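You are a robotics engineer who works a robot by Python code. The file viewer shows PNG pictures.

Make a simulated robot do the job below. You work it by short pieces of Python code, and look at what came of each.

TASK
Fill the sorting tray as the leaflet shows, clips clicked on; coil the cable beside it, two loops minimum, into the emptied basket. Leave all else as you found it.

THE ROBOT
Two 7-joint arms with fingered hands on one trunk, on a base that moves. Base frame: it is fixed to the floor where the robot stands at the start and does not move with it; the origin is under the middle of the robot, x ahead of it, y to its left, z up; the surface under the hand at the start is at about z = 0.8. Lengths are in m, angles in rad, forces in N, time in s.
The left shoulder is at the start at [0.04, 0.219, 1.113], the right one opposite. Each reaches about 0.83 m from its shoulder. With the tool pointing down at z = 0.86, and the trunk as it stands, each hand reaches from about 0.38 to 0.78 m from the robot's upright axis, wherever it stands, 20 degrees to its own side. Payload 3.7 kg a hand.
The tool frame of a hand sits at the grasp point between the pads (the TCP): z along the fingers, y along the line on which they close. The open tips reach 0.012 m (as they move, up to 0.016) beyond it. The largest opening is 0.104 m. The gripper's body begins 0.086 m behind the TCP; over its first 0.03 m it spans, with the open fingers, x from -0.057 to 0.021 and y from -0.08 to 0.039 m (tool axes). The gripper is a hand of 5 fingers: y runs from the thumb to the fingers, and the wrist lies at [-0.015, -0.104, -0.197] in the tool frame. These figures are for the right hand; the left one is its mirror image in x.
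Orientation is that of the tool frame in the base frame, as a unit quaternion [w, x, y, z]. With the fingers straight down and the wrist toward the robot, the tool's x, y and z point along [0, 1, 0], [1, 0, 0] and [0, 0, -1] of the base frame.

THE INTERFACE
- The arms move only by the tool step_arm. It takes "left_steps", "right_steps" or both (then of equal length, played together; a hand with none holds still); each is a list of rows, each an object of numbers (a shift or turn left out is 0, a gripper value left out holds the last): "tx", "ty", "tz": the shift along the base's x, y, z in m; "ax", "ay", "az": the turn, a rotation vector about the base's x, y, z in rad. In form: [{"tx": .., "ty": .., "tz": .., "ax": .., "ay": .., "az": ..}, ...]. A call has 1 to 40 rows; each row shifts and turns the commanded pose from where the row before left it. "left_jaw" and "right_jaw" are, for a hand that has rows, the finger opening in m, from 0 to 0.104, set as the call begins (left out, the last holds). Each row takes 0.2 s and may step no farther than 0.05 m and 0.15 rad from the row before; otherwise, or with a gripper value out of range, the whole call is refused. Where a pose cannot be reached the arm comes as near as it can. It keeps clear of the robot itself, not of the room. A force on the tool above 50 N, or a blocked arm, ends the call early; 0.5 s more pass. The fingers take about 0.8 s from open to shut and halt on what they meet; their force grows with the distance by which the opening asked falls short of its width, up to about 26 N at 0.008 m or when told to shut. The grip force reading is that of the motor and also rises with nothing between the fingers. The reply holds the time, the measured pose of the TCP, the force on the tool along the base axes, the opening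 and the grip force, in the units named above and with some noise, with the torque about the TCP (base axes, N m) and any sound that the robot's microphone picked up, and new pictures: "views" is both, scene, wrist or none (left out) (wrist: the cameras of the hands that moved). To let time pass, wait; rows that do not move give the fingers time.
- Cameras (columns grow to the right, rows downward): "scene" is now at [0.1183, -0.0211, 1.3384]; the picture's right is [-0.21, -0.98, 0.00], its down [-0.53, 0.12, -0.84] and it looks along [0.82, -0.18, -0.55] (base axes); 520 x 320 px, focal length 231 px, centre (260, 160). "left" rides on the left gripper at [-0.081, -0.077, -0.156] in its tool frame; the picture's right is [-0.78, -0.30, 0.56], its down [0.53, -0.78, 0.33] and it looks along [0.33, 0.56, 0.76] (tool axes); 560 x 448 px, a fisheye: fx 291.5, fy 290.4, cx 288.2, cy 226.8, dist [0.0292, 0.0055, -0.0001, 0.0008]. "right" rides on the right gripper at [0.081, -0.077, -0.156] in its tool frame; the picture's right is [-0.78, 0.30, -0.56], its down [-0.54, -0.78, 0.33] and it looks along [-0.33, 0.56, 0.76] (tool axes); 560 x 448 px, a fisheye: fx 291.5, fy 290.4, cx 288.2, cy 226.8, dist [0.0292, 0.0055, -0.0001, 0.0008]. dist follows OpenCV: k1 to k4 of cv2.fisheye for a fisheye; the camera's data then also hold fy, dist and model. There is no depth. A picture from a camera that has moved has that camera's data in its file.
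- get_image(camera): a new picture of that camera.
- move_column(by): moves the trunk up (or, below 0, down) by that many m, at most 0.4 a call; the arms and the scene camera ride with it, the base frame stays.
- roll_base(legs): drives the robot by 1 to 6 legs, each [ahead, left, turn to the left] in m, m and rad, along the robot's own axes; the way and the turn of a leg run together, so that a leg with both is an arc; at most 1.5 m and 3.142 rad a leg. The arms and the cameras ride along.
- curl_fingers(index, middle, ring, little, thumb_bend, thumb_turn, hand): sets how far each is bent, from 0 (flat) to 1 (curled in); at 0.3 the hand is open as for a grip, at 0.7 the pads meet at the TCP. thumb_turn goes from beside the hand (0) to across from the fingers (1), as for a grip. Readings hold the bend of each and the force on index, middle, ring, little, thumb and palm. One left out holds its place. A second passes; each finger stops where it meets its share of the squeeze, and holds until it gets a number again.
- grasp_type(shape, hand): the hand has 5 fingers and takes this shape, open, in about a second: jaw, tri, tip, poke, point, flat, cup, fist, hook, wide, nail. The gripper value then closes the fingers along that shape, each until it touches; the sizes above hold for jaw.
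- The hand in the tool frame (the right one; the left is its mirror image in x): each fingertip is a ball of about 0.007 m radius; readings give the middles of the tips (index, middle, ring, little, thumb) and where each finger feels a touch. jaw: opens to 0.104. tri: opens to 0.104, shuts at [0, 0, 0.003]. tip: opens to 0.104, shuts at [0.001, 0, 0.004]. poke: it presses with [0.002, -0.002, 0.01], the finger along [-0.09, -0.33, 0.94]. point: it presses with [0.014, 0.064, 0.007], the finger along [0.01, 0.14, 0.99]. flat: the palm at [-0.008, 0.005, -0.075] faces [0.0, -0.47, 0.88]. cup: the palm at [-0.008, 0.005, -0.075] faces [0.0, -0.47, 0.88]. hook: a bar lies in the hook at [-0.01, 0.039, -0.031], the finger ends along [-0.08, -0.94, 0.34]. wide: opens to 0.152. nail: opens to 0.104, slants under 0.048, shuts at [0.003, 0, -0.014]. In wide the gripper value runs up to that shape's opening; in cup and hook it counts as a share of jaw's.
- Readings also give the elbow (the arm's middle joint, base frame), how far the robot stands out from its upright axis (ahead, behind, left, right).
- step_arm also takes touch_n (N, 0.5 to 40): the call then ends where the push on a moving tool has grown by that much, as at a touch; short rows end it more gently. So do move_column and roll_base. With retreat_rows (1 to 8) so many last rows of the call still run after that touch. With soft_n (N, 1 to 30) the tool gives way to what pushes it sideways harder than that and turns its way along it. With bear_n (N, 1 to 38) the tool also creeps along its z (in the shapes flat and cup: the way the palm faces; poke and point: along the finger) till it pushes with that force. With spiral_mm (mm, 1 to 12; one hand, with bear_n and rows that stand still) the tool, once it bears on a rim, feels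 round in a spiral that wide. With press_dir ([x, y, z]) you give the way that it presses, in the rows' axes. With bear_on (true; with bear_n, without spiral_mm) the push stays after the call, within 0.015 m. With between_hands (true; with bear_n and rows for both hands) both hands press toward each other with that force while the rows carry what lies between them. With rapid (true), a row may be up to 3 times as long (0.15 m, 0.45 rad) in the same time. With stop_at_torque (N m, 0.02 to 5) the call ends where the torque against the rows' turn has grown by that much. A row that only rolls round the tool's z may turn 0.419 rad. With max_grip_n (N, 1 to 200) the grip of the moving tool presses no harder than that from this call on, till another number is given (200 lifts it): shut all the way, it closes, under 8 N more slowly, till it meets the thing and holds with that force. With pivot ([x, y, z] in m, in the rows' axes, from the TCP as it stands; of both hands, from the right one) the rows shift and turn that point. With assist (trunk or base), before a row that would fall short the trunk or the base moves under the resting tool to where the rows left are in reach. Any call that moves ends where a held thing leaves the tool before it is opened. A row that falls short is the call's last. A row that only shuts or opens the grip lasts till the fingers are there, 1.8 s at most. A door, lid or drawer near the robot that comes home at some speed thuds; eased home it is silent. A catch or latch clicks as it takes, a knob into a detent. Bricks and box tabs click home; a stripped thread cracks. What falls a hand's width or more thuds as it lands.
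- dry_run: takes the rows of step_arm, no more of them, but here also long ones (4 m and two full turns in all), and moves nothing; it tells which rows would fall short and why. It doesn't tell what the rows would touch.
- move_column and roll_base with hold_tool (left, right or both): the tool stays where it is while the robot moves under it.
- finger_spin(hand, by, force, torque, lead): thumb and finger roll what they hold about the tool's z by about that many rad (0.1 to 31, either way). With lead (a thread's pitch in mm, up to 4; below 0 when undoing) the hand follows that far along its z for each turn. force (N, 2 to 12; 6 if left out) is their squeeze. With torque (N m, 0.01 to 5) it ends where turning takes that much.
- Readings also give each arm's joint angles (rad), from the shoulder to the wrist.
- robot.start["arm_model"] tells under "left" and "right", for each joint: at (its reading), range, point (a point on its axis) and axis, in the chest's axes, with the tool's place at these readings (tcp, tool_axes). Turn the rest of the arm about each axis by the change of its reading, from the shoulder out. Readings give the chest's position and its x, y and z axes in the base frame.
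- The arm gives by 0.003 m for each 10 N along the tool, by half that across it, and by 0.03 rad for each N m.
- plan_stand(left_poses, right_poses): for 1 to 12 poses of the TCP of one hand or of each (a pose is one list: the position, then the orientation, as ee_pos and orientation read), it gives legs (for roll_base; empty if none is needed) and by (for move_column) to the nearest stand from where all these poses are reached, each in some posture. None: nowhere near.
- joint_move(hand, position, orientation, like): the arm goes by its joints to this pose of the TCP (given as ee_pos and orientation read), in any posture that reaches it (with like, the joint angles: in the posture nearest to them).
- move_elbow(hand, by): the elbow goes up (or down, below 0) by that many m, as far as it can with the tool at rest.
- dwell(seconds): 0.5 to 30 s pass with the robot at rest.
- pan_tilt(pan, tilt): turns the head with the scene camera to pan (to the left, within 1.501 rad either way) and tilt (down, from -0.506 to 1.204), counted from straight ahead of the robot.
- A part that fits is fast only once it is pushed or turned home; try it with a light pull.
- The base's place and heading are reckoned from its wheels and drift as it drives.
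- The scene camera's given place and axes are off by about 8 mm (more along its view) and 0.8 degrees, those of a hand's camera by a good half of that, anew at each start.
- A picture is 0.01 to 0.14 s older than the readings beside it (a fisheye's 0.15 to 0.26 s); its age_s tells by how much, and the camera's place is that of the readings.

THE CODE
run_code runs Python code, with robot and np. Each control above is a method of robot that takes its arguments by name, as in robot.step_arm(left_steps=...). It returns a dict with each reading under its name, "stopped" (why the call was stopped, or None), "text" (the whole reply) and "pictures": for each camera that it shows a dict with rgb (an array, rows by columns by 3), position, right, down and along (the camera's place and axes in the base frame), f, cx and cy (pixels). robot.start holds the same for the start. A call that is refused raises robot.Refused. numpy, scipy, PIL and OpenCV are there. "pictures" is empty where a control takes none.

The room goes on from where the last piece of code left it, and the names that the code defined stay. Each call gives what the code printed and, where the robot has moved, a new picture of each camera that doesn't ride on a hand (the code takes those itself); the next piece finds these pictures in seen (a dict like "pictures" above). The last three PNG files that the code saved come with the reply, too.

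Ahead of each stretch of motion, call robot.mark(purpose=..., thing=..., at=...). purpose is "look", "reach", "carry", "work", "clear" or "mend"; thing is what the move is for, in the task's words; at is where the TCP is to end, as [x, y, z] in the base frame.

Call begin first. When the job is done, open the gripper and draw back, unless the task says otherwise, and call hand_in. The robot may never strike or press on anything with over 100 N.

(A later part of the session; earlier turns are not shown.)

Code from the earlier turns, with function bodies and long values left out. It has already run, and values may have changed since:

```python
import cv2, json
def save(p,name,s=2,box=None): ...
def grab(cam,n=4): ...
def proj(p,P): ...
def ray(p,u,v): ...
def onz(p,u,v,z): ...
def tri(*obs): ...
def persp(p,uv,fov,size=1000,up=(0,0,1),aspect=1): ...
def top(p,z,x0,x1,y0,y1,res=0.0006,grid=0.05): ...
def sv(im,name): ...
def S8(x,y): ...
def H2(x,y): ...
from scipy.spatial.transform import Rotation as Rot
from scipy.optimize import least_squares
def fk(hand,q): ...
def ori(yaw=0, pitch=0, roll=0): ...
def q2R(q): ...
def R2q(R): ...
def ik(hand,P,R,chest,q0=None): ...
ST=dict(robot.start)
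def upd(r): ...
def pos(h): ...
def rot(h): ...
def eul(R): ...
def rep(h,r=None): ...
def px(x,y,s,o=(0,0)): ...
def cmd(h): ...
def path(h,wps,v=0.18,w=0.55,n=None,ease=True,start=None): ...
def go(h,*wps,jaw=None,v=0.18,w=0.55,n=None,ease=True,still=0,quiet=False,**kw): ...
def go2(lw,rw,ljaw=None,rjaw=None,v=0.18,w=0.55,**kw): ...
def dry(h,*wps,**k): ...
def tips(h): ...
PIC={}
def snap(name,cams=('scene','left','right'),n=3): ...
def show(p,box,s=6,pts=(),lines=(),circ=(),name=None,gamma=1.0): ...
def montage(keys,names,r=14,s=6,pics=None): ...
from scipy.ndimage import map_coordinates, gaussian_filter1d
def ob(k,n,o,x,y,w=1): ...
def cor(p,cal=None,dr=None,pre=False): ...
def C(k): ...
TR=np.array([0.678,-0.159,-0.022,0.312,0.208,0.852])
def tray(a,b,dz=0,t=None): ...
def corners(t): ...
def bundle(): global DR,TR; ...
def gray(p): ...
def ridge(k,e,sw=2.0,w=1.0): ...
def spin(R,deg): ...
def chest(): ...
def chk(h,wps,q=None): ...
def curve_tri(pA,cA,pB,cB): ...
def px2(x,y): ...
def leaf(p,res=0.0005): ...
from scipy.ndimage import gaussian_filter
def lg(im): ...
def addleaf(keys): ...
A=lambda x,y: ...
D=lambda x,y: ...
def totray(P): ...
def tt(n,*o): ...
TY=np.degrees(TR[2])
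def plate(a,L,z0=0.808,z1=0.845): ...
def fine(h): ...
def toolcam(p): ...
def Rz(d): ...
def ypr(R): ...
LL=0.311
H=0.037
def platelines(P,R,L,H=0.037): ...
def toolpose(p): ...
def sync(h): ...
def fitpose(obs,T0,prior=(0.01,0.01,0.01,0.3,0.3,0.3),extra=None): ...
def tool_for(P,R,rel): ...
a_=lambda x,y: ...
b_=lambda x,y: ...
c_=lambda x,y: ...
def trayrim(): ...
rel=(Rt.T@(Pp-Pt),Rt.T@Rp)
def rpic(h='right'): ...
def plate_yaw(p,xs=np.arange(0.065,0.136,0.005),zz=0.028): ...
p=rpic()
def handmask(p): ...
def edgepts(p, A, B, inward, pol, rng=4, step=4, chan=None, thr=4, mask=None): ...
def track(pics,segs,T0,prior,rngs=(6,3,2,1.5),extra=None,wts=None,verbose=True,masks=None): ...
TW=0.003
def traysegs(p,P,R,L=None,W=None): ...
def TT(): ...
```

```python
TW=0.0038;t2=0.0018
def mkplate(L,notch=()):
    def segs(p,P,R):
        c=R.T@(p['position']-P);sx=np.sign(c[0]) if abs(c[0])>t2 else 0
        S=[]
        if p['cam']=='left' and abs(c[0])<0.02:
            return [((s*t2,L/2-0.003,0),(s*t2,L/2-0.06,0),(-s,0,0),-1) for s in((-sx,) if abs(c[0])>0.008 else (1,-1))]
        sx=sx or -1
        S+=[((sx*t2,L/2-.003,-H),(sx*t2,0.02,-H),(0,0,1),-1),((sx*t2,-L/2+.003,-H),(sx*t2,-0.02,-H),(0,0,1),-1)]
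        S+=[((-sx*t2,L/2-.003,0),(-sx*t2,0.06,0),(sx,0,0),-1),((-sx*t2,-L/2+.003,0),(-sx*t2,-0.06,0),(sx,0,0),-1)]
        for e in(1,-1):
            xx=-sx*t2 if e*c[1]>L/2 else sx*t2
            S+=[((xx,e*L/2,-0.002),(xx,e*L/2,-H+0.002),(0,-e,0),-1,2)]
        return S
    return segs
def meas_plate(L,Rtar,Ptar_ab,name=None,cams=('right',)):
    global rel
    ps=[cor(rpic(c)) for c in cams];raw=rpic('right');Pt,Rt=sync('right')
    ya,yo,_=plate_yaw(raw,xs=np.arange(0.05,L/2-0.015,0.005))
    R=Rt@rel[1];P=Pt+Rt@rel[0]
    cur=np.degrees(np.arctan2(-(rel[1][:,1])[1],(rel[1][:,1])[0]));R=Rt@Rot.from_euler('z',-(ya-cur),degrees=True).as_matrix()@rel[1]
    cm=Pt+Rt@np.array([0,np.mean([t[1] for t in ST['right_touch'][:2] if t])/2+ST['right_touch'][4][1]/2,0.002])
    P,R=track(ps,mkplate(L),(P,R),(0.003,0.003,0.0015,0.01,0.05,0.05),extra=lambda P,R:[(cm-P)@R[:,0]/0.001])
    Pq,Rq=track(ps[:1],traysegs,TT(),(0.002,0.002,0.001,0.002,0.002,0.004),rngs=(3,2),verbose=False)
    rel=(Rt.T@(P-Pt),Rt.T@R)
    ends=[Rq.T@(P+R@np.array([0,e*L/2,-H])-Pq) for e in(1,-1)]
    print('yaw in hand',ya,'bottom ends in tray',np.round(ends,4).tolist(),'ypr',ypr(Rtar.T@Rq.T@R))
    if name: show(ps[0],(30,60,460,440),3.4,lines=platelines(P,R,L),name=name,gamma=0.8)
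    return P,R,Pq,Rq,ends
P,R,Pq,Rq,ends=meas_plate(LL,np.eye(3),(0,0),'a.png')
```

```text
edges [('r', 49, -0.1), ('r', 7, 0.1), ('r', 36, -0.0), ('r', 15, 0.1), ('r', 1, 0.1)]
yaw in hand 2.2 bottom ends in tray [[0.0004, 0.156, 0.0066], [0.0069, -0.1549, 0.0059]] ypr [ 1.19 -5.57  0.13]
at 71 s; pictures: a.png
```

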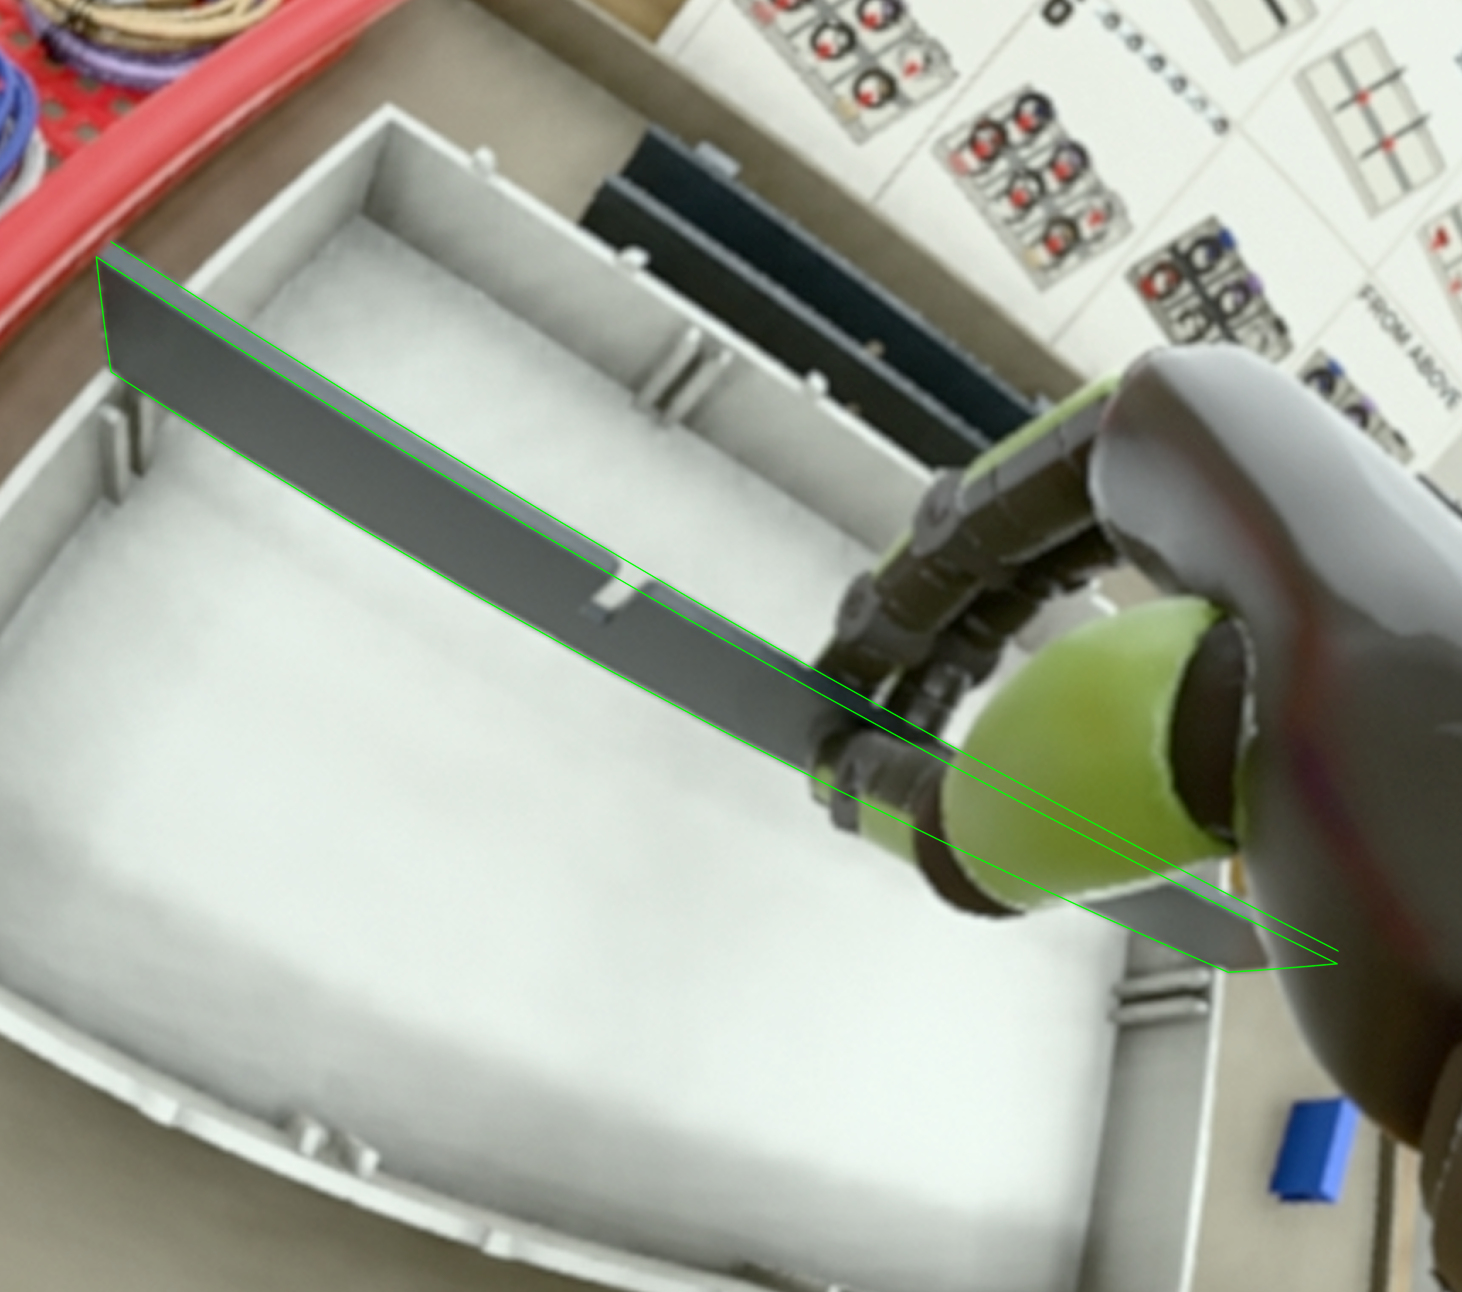

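```python
def align_plate(L,Rtar,ab,hgt,Pq,Rq):
    return tool_for(Pq+Rq@np.array([ab[0],ab[1],H+hgt]),Rq@Rtar,rel)
def errs(ends,Rtar,ab):
    E=[Rtar.T@(e-np.array([ab[0],ab[1],0])) for e in ends]
    return E[0][0],E[1][0],(E[0][1]+E[1][1])/2,min(E[0][2],E[1][2])
robot.mark(purpose='work',thing='long divider into its guides',at=[0.684,-0.16,0.84])
I3=np.eye(3);entered=False
for it in range(4):
    tgt=align_plate(LL,I3,(0,0),0.003,Pq,Rq)
    r=go('right',tgt,n=2,quiet=True)
    P,R,Pq,Rq,ends=meas_plate(LL,I3,(0,0));e=errs(ends,I3,(0,0));print(np.round(e,4))
    if max(abs(e[0]),abs(e[1]))<0.0018 and abs(e[2])<0.0011:
        tgt=align_plate(LL,I3,(0,0),-0.009,Pq,Rq)
        r=go('right',tgt,n=2,touch_n=4);entered=True
        P,R,Pq,Rq,ends=meas_plate(LL,I3,(0,0),'a.png');break
l,=snap('21',('left',),2);show(l,(480,260,560,340),10,name='b.png',gamma=1.3)
```

```text
edges [('r', 47, -0.0), ('r', 4, -0.1), ('r', 37, -0.0), ('r', 1, -0.2), ('r', 15, -0.0), ('r', 1, 0.2)]
yaw in hand 2.2 bottom ends in tray [[-0.0053, 0.1554, 0.0049], [-0.0018, -0.1555, 0.0037]] ypr [ 0.64 -2.2   0.23]
[-0.0053 -0.0018 -0.      0.0037]
edges [('r', 48, -0.1), ('r', 5, -0.0), ('r', 38, -0.0), ('r', 15, -0.1), ('r', 2, 0.0)]
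yaw in hand 2.2 bottom ends in tray [[0.0023, 0.1542, 0.0038], [0.0, -0.1568, 0.0016]] ypr [-0.41  1.15  0.41]
[ 0.0023  0.     -0.0013  0.0016]
edges [('r', 49, -0.0), ('r', 4, -0.1), ('r', 38, -0.0), ('r', 15, 0.0), ('r', 2, 0.1)]
yaw in hand 2.2 bottom ends in tray [[0.004, 0.1545, 0.003], [0.0007, -0.1565, 0.0042]] ypr [-0.61  0.76 -0.21]
[ 0.004   0.0007 -0.001   0.003 ]
edges [('r', 49, -0.1), ('r', 8, 0.4), ('r', 38, -0.1), ('r', 2, 0.4), ('r', 14, 0.0), ('r', 2, 0.1)]
yaw in hand 0.6 bottom ends in tray [[0.0022, 0.1523, 0.0068], [-0.0017, -0.1586, 0.0028]] ypr [-0.73 -1.39  0.73]
[ 0.0022 -0.0017 -0.0031  0.0028]
at 74 s; pictures: scene, b.png
```

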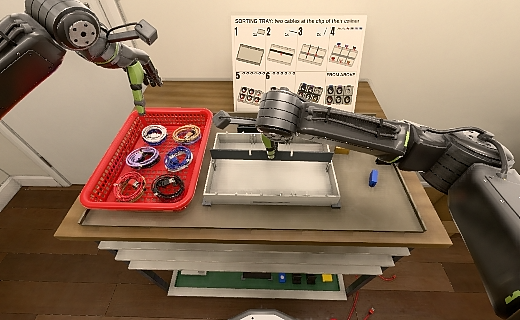

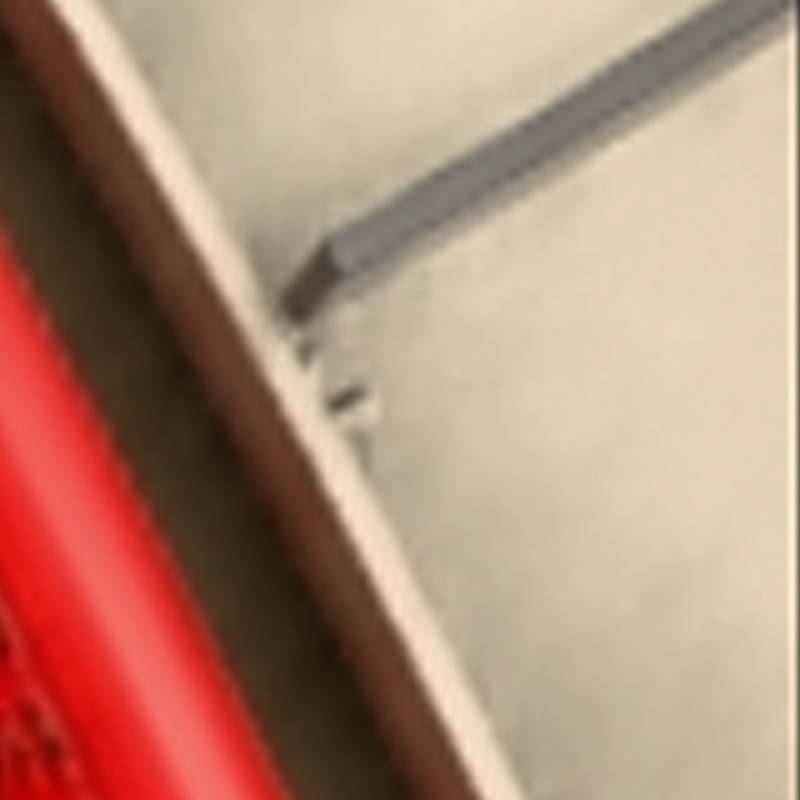

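```python
P,R,Pq,Rq,ends=meas_plate(LL,I3,(0,0),'a.png')
def left_end(p=None):
    # a-offset of the plate's left end against the guide, in the left camera
    p=p or cor(rpic('left'))
    g=p['rgb'].astype(float).mean(2);Pq,Rq=track([p],traysegs,TT(),(0.002,0.002,0.001,0.002,0.002,0.004),rngs=(3,2),verbose=False)
    return p,Pq,Rq
p,Pl,Rl=left_end();print(totray(Pl))
show(p,(480,260,560,340),10,lines=platelines(Pl+Rl@Rq.T@(P-Pq),Rl@Rq.T@R,LL),pts=[Pl+Rl@np.array([a,0.155,-0.002]) for a in(-.005,.005)],name='b.png',gamma=1.3)
print(ST['clock'],ST['right_elbow'])
```

```text
edges [('r', 49, -0.1), ('r', 8, 0.4), ('r', 37, -0.1), ('r', 1, 0.4), ('r', 14, 0.0), ('r', 2, 0.1)]
yaw in hand 0.6 bottom ends in tray [[0.0024, 0.1526, 0.0063], [-0.0018, -0.1584, 0.0028]] ypr [-0.78 -1.36  0.64]
[0.0012 0.0001 0.0001]
73.9 [0.5125, -0.4441, 1.0377]
at 74 s; pictures: a.png, b.png
```

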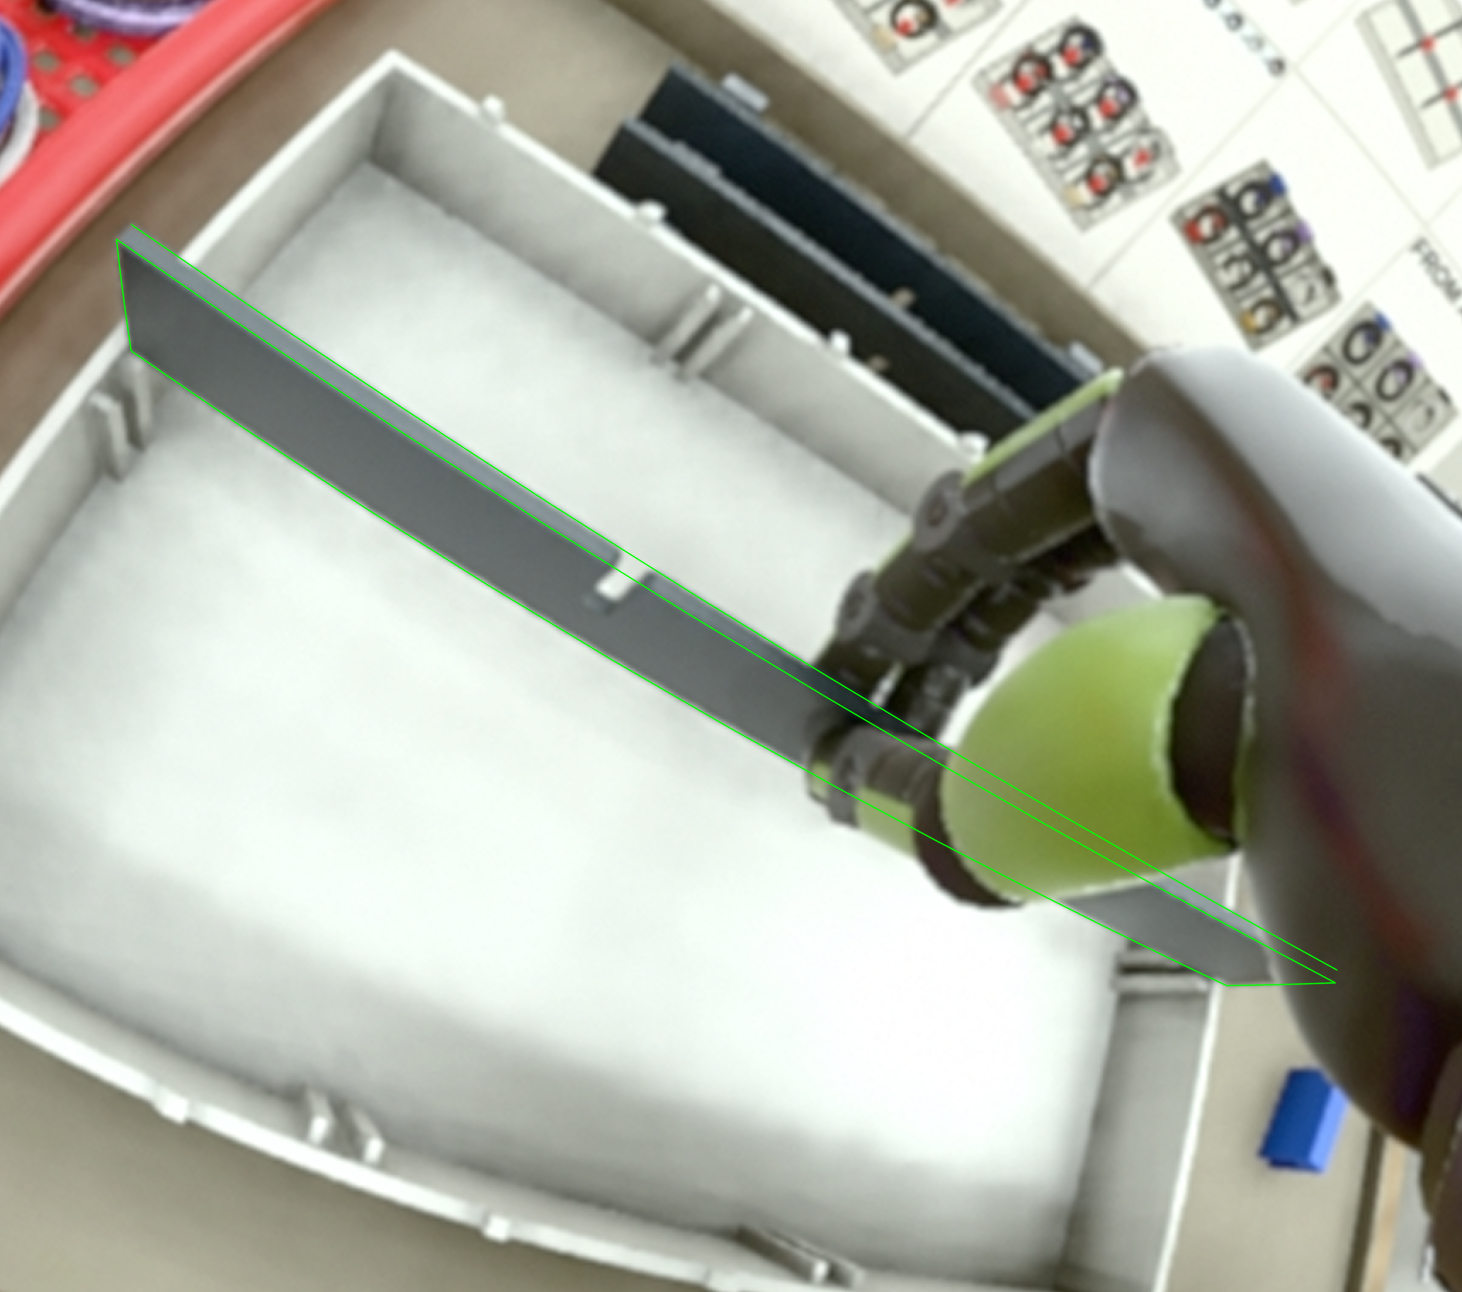

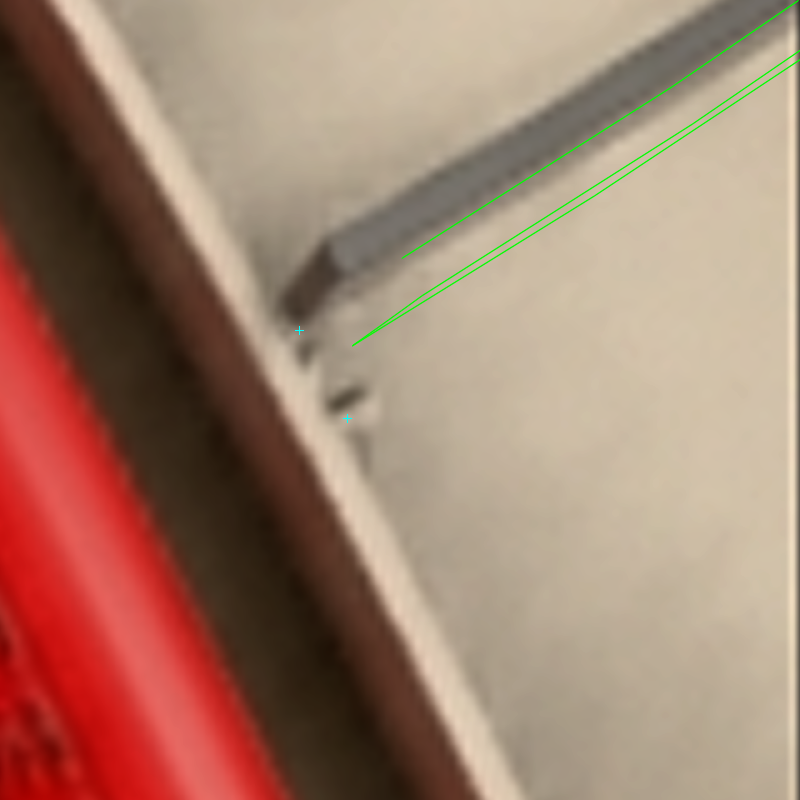

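```python
def reg(p,prior=(0.002,0.002,0.001,0.002,0.002,0.004)):
    # move the camera so that the tray in its picture lies at its known place
    Pq,Rq=track([p],traysegs,TT(),prior,rngs=(4,2.5,2),verbose=False);P0,R0_=TT();dR=R0_@Rq.T
    q=dict(p);q['position']=P0+dR@(p['position']-Pq)
    for k in('right','down','along'): q[k]=dR@p[k]
    q['regoff']=totray(Pq);return q
def mkplate(L):
    def segs(p,P,R):
        c=R.T@(p['position']-P);S=[]
        if p['cam']=='left' and abs(c[0])<0.025:
            for s in(1,-1):
                z=0 if s*c[0]<t2 else -H
                S.append(((s*t2,L/2-0.004,z),(s*t2,L/2-0.05,z),(-s,0,0),-1,3))
            if c[1]>L/2: S.append(((-t2*.6,L/2,-H),(t2*.6,L/2,-H),(0,-1,0),-1,1))
            return S
        sx=np.sign(c[0])
        S+=[((sx*t2,L/2-.003,-H),(sx*t2,0.02,-H),(0,0,1),-1),((sx*t2,-L/2+.003,-H),(sx*t2,-0.02,-H),(0,0,1),-1)]
        S+=[((-sx*t2,L/2-.003,0),(-sx*t2,0.06,0),(sx,0,0),-1),((-sx*t2,-L/2+.003,0),(-sx*t2,-0.06,0),(sx,0,0),-1)]
        for e in(1,-1):
            xx=-sx*t2 if e*c[1]>L/2 else sx*t2
            S+=[((xx,e*L/2,-0.002),(xx,e*L/2,-H+0.002),(0,-e,0),-1,2)]
        return S
    return segs
def meas_plate(L,Rtar,name=None,cams=('right','left')):
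    global rel
    raw=rpic('right');ps=[reg(cor(raw))]+[reg(cor(rpic(c))) for c in cams[1:]];Pt,Rt=sync('right')
    ya,yo,_=plate_yaw(raw,xs=np.arange(0.05,L/2-0.015,0.005))
    P=Pt+Rt@rel[0];cur=np.degrees(np.arctan2(-(rel[1][:,1])[1],(rel[1][:,1])[0]));R=Rt@Rot.from_euler('z',-(ya-cur),degrees=True).as_matrix()@rel[1]
    cm=Pt+Rt@np.array([0,np.mean([t[1] for t in ST['right_touch'][:2] if t])/2+ST['right_touch'][4][1]/2,0.002])
    P,R=track(ps,mkplate(L),(P,R),(0.003,0.003,0.002,0.02,0.05,0.05),rngs=(7,4,2,1.5),extra=lambda P,R:[(cm-P)@R[:,0]/0.0015])
    rel=(Rt.T@(P-Pt),Rt.T@R);Pq,Rq=TT()
    ends=[Rq.T@(P+R@np.array([0,e*L/2,-H])-Pq) for e in(1,-1)]
    print('reg',[p['regoff'].tolist() for p in ps],'yaw in hand',ya,'bottom ends',np.round(ends,4).tolist(),'ypr',ypr(Rtar.T@Rq.T@R),'rel',np.round(rel[0],4))
    if name:
        a=show(ps[0],(30,60,460,440),2.6,lines=platelines(P,R,L),gamma=0.8)
        if len(ps)>1:
            u,v=proj(ps[1],P+R@np.array([0,L/2,-H])).astype(int);b=show(ps[1],(u-25,v-60,u+35,v+38.8),10,lines=platelines(P,R,L),gamma=1.2);b=cv2.resize(b,(600,a.shape[0]));a=np.hstack([a,b])
        sv(a,name)
    return P,R,ends
r=upd(robot.dwell(seconds=0.5))
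P,R,ends=meas_plate(LL,I3,'a.png')
```

```text
edges [('r', 48, -0.2), ('r', 9, -0.0), ('r', 36, -0.1), ('r', 1, 0.2), ('r', 14, -0.1), ('r', 1, 0.0), ('l', 15, 0.1), ('l', 15, 0.4), ('l', 2, 0.7)]
reg [[-0.0011, 0.0005, 0.0012], [0.0012, 0.0001, 0.0001]] yaw in hand 0.4 bottom ends [[0.0059, 0.1563, 0.001], [-0.0032, -0.1546, 0.0039]] ypr [-1.66 -1.14 -0.53] rel [-0.001   0.0016 -0.0066]
at 74 s; pictures: scene, a.png
```

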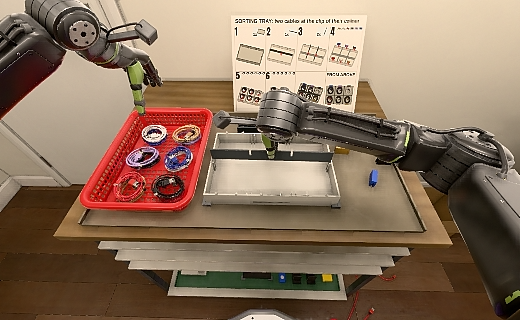

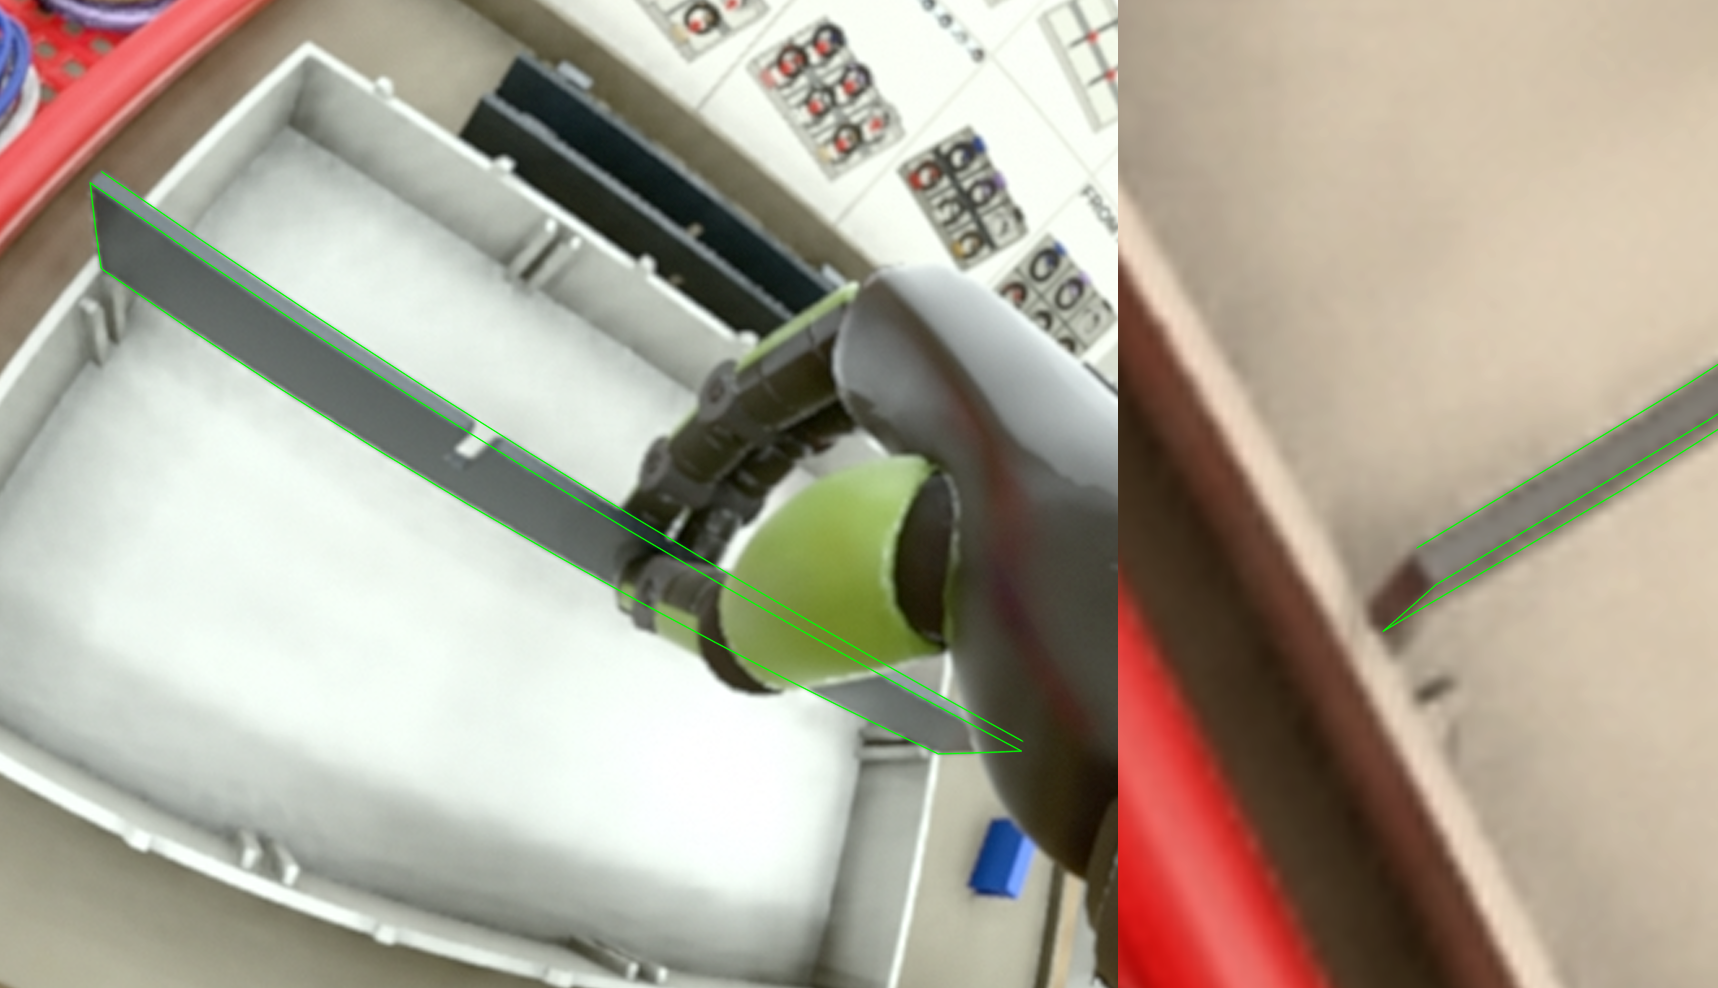

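```python
def plate_target(L,Rtar,e_low,e_high,sgn=1):
    # bottom corners given in the tray frame: e_low at plate y=+L/2*sgn
    Pq,Rq=TT();A=Pq+Rq@np.array(e_low);B=Pq+Rq@np.array(e_high);y=(A-B)*sgn;y/=np.linalg.norm(y)
    x=np.cross(y,[0,0,1]);x/=np.linalg.norm(x);z=np.cross(x,y);R=np.stack([x,y,z],1)
    return tool_for(A-R@np.array([0,sgn*L/2,-H]),R,rel)
r=go('right',plate_target(LL,I3,(0,0.1555,0.001),(0,-0.1555,0.008)),n=2,quiet=True)
P,R,ends=meas_plate(LL,I3,'a.png')
if abs(ends[0][0])<0.003:
    d=Rz(TY)@np.array([-ends[0][0],0.1557-ends[0][1],0]);p0=pos('right')
    r=go('right',p0+d+[0,0,-0.001],p0+d+[0,0,-0.006-ends[0][2]],n=2,touch_n=3)
    P,R,ends=meas_plate(LL,I3,'b.png')
```

```text
edges [('r', 48, -0.3), ('r', 3, 0.7), ('r', 37, -0.1), ('r', 2, -2.0), ('r', 14, -0.1), ('r', 6, -0.1), ('l', 13, 0.2), ('l', 15, 0.7), ('l', 2, 0.5)]
reg [[0.0001, -0.0005, 0.0015], [0.0011, 0.0001, 0.0002]] yaw in hand 0.3 bottom ends [[-0.0001, 0.1562, 0.0071], [-0.0003, -0.1547, -0.0026]] ypr [-0.03  0.29  1.79] rel [-0.0014  0.0002 -0.0052]
r [ 0.6833 -0.1598  0.8696] [-2.5 -1.6 -2.3] F [-0.7, -0.8, -1.0] M [0.02, -0.04, 0.0] gap 0.0031 gf 10.0 ff [4.6, 2.7, 0.0, 0.0, 7.5, 0.1]  | right joints allow a turn about the tool's z of: [2.269, -2.967]
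edges [('r', 48, -0.3), ('r', 1, 0.2), ('r', 39, 0.0), ('r', 4, -0.6), ('r', 14, 0.0), ('r', 8, 0.2), ('l', 13, 0.2), ('l', 14, 0.1), ('l', 2, -0.2)]
reg [[-0.0004, -0.0019, -0.0017], [0.0013, 0.0001, 0.0001]] yaw in hand -0.4 bottom ends [[-0.0031, 0.1573, 0.0008], [-0.0013, -0.1532, -0.0172]] ypr [0.36 0.26 3.32] rel [ 0.0002  0.0001 -0.0081]
at 76 s; pictures: scene, a.png, b.png
```

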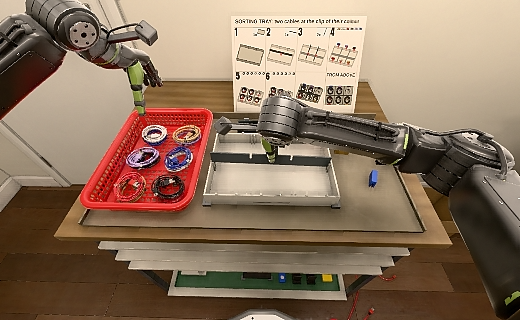

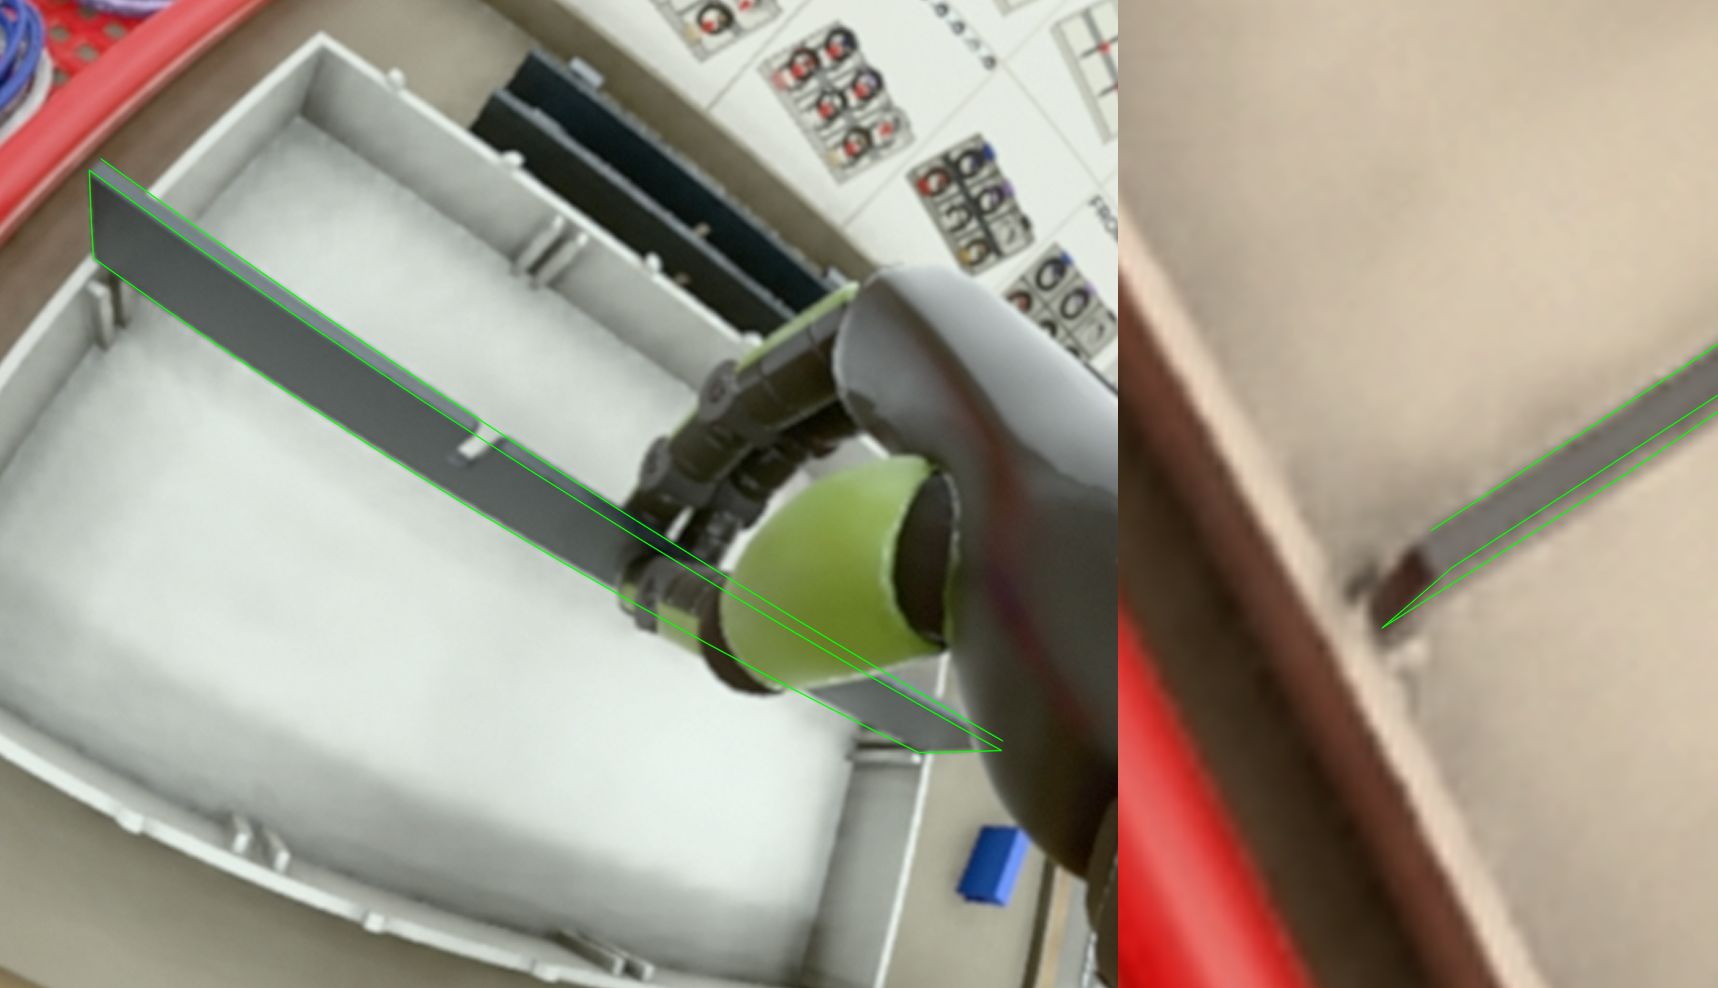

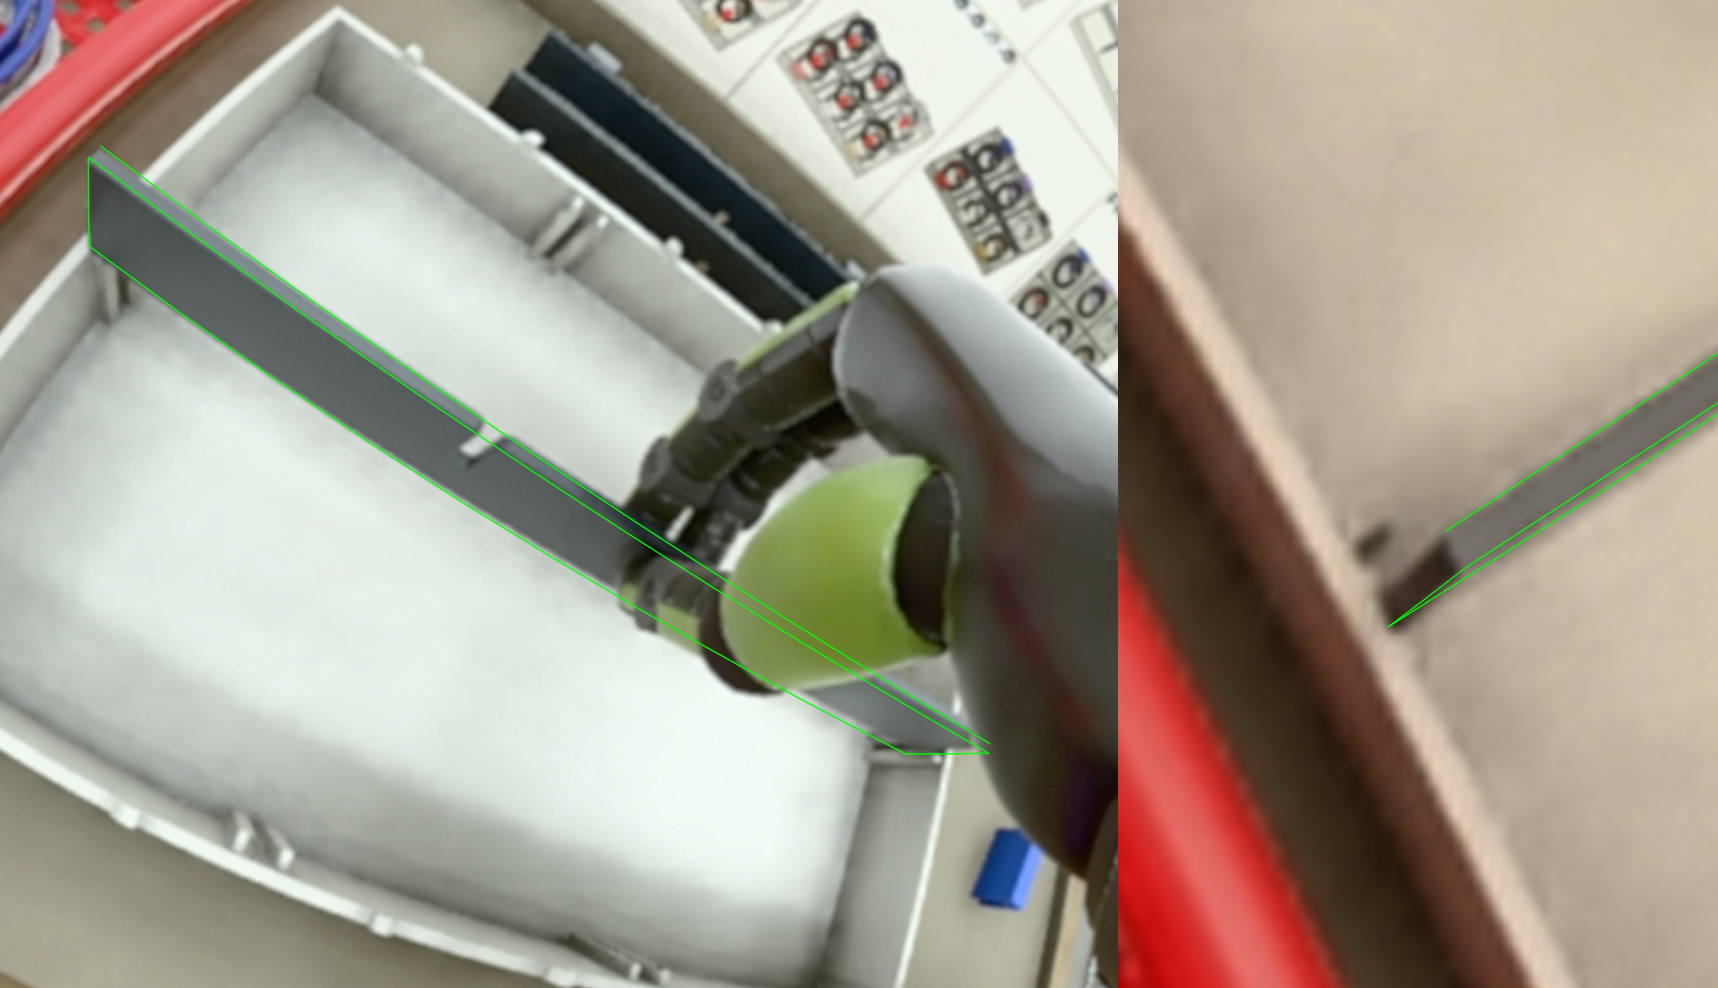

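```python
p0,R0_=pos('right'),rot('right')
d=Rz(TY)@np.array([0.0017,-0.0013,0])
r=go('right',(p0+d+[0,0,0.0005],Rz(-0.6)@R0_),(p0+d+[0,0,-0.006],Rot.from_euler('x',-2,degrees=True).as_matrix()@Rz(-0.6)@R0_),n=3,touch_n=3)
P,R,ends=meas_plate(LL,I3,'a.png')
```

```text
r [ 0.6846 -0.162   0.8658] [-3.1 -1.7 -4.4] F [-0.2, 3.8, -0.8] M [0.04, -0.01, 0.02] gap 0.0031 gf 9.6 ff [4.7, 2.8, 0.0, 0.1, 7.4, 0.0]  STOP:stopped in row 3 (right hand): the force on the tool changed by as much as was asked; the commanded pose now lies on the row's line, as far along as the tool got | right joints allow a turn about the tool's z of: [2.269, -2.967] | stopped in row 3 (right hand): the force on the tool changed by as much as was asked; the commanded pose now lies on the row's line, as far along as the tool got
edges [('r', 45, -0.6), ('r', 3, 0.5), ('r', 41, -0.2), ('r', 4, -0.5), ('r', 14, -0.0), ('r', 7, -0.1), ('l', 15, 0.4), ('l', 13, 0.4), ('l', 2, -0.4)]
reg [[-0.001, -0.0014, -0.0002], [0.0013, -0.0001, 0.0001]] yaw in hand -0.6 bottom ends [[0.0005, 0.1552, -0.0111], [-0.0015, -0.1557, -0.0179]] ypr [-0.33  1.41  1.25] rel [ 0.0003  0.0008 -0.0069]
at 77 s; pictures: scene, a.png
```

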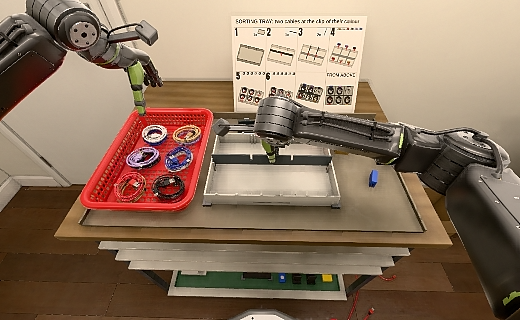

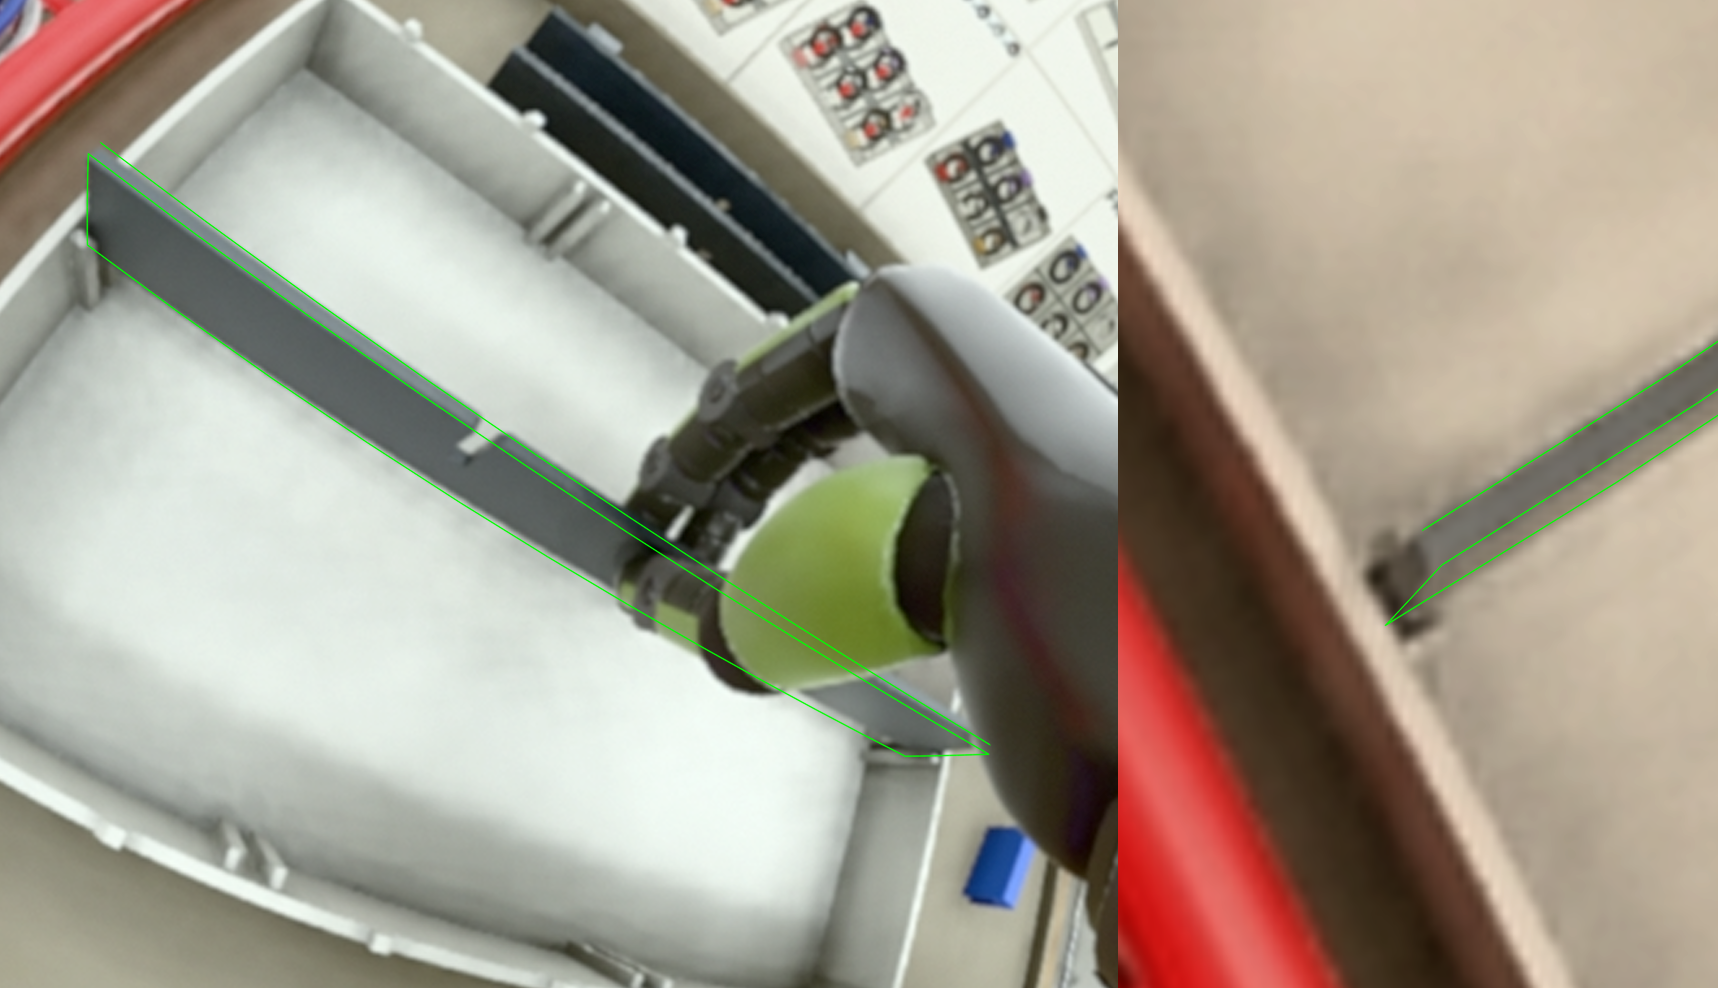

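```python
p0,R0_=pos('right'),rot('right');R1=Rot.from_euler('x',-1.0,degrees=True).as_matrix()@R0_
r=go('right',(p0+[0.0003,0.0012,-0.006],R1),(p0+[0.0003,0.0012,-0.03],R1),v=0.03,ease=False,touch_n=8)
P,R,ends=meas_plate(LL,I3,'a.png');print(ST['right_touch'])
```

```text
r [ 0.6859 -0.1605  0.8409] [-3.1 -1.2 -5.1] F [-3.1, -0.9, 2.1] M [0.03, 0.02, -0.02] gap 0.0039 gf 10.3 ff [3.3, 2.1, 0.0, 0.0, 8.7, 0.1]  STOP:stopped in row 6 (right hand): the force on the tool changed by as much as was asked; the commanded pose now lies on the row's line, as far along as the tool got | right joints allow a turn about the tool's z of: [2.094, -2.793] | stopped in row 6 (right hand): the force on the tool changed by as much as was asked; the commanded pose now lies on the row's line, as far along as the tool got
edges [('r', 50, -0.3), ('r', 9, -0.1), ('r', 42, -0.2), ('r', 14, -0.0), ('r', 4, 0.1), ('l', 12, 0.3), ('l', 11, 0.6)]
reg [[-0.0013, 0.0001, 0.0005], [0.001, -0.0001, 0.0002]] yaw in hand -0.6 bottom ends [[0.0012, 0.1526, -0.039], [-0.001, -0.1583, -0.0338]] ypr [-0.41 -0.59 -0.96] rel [-0.0038 -0.     -0.0094]
[[0.0077, 0.0011, 0.0032], [-0.0096, 0.0017, 0.0029], None, None, [0.0, -0.0032, 0.0022]]
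at 80 s; pictures: scene, a.png
```

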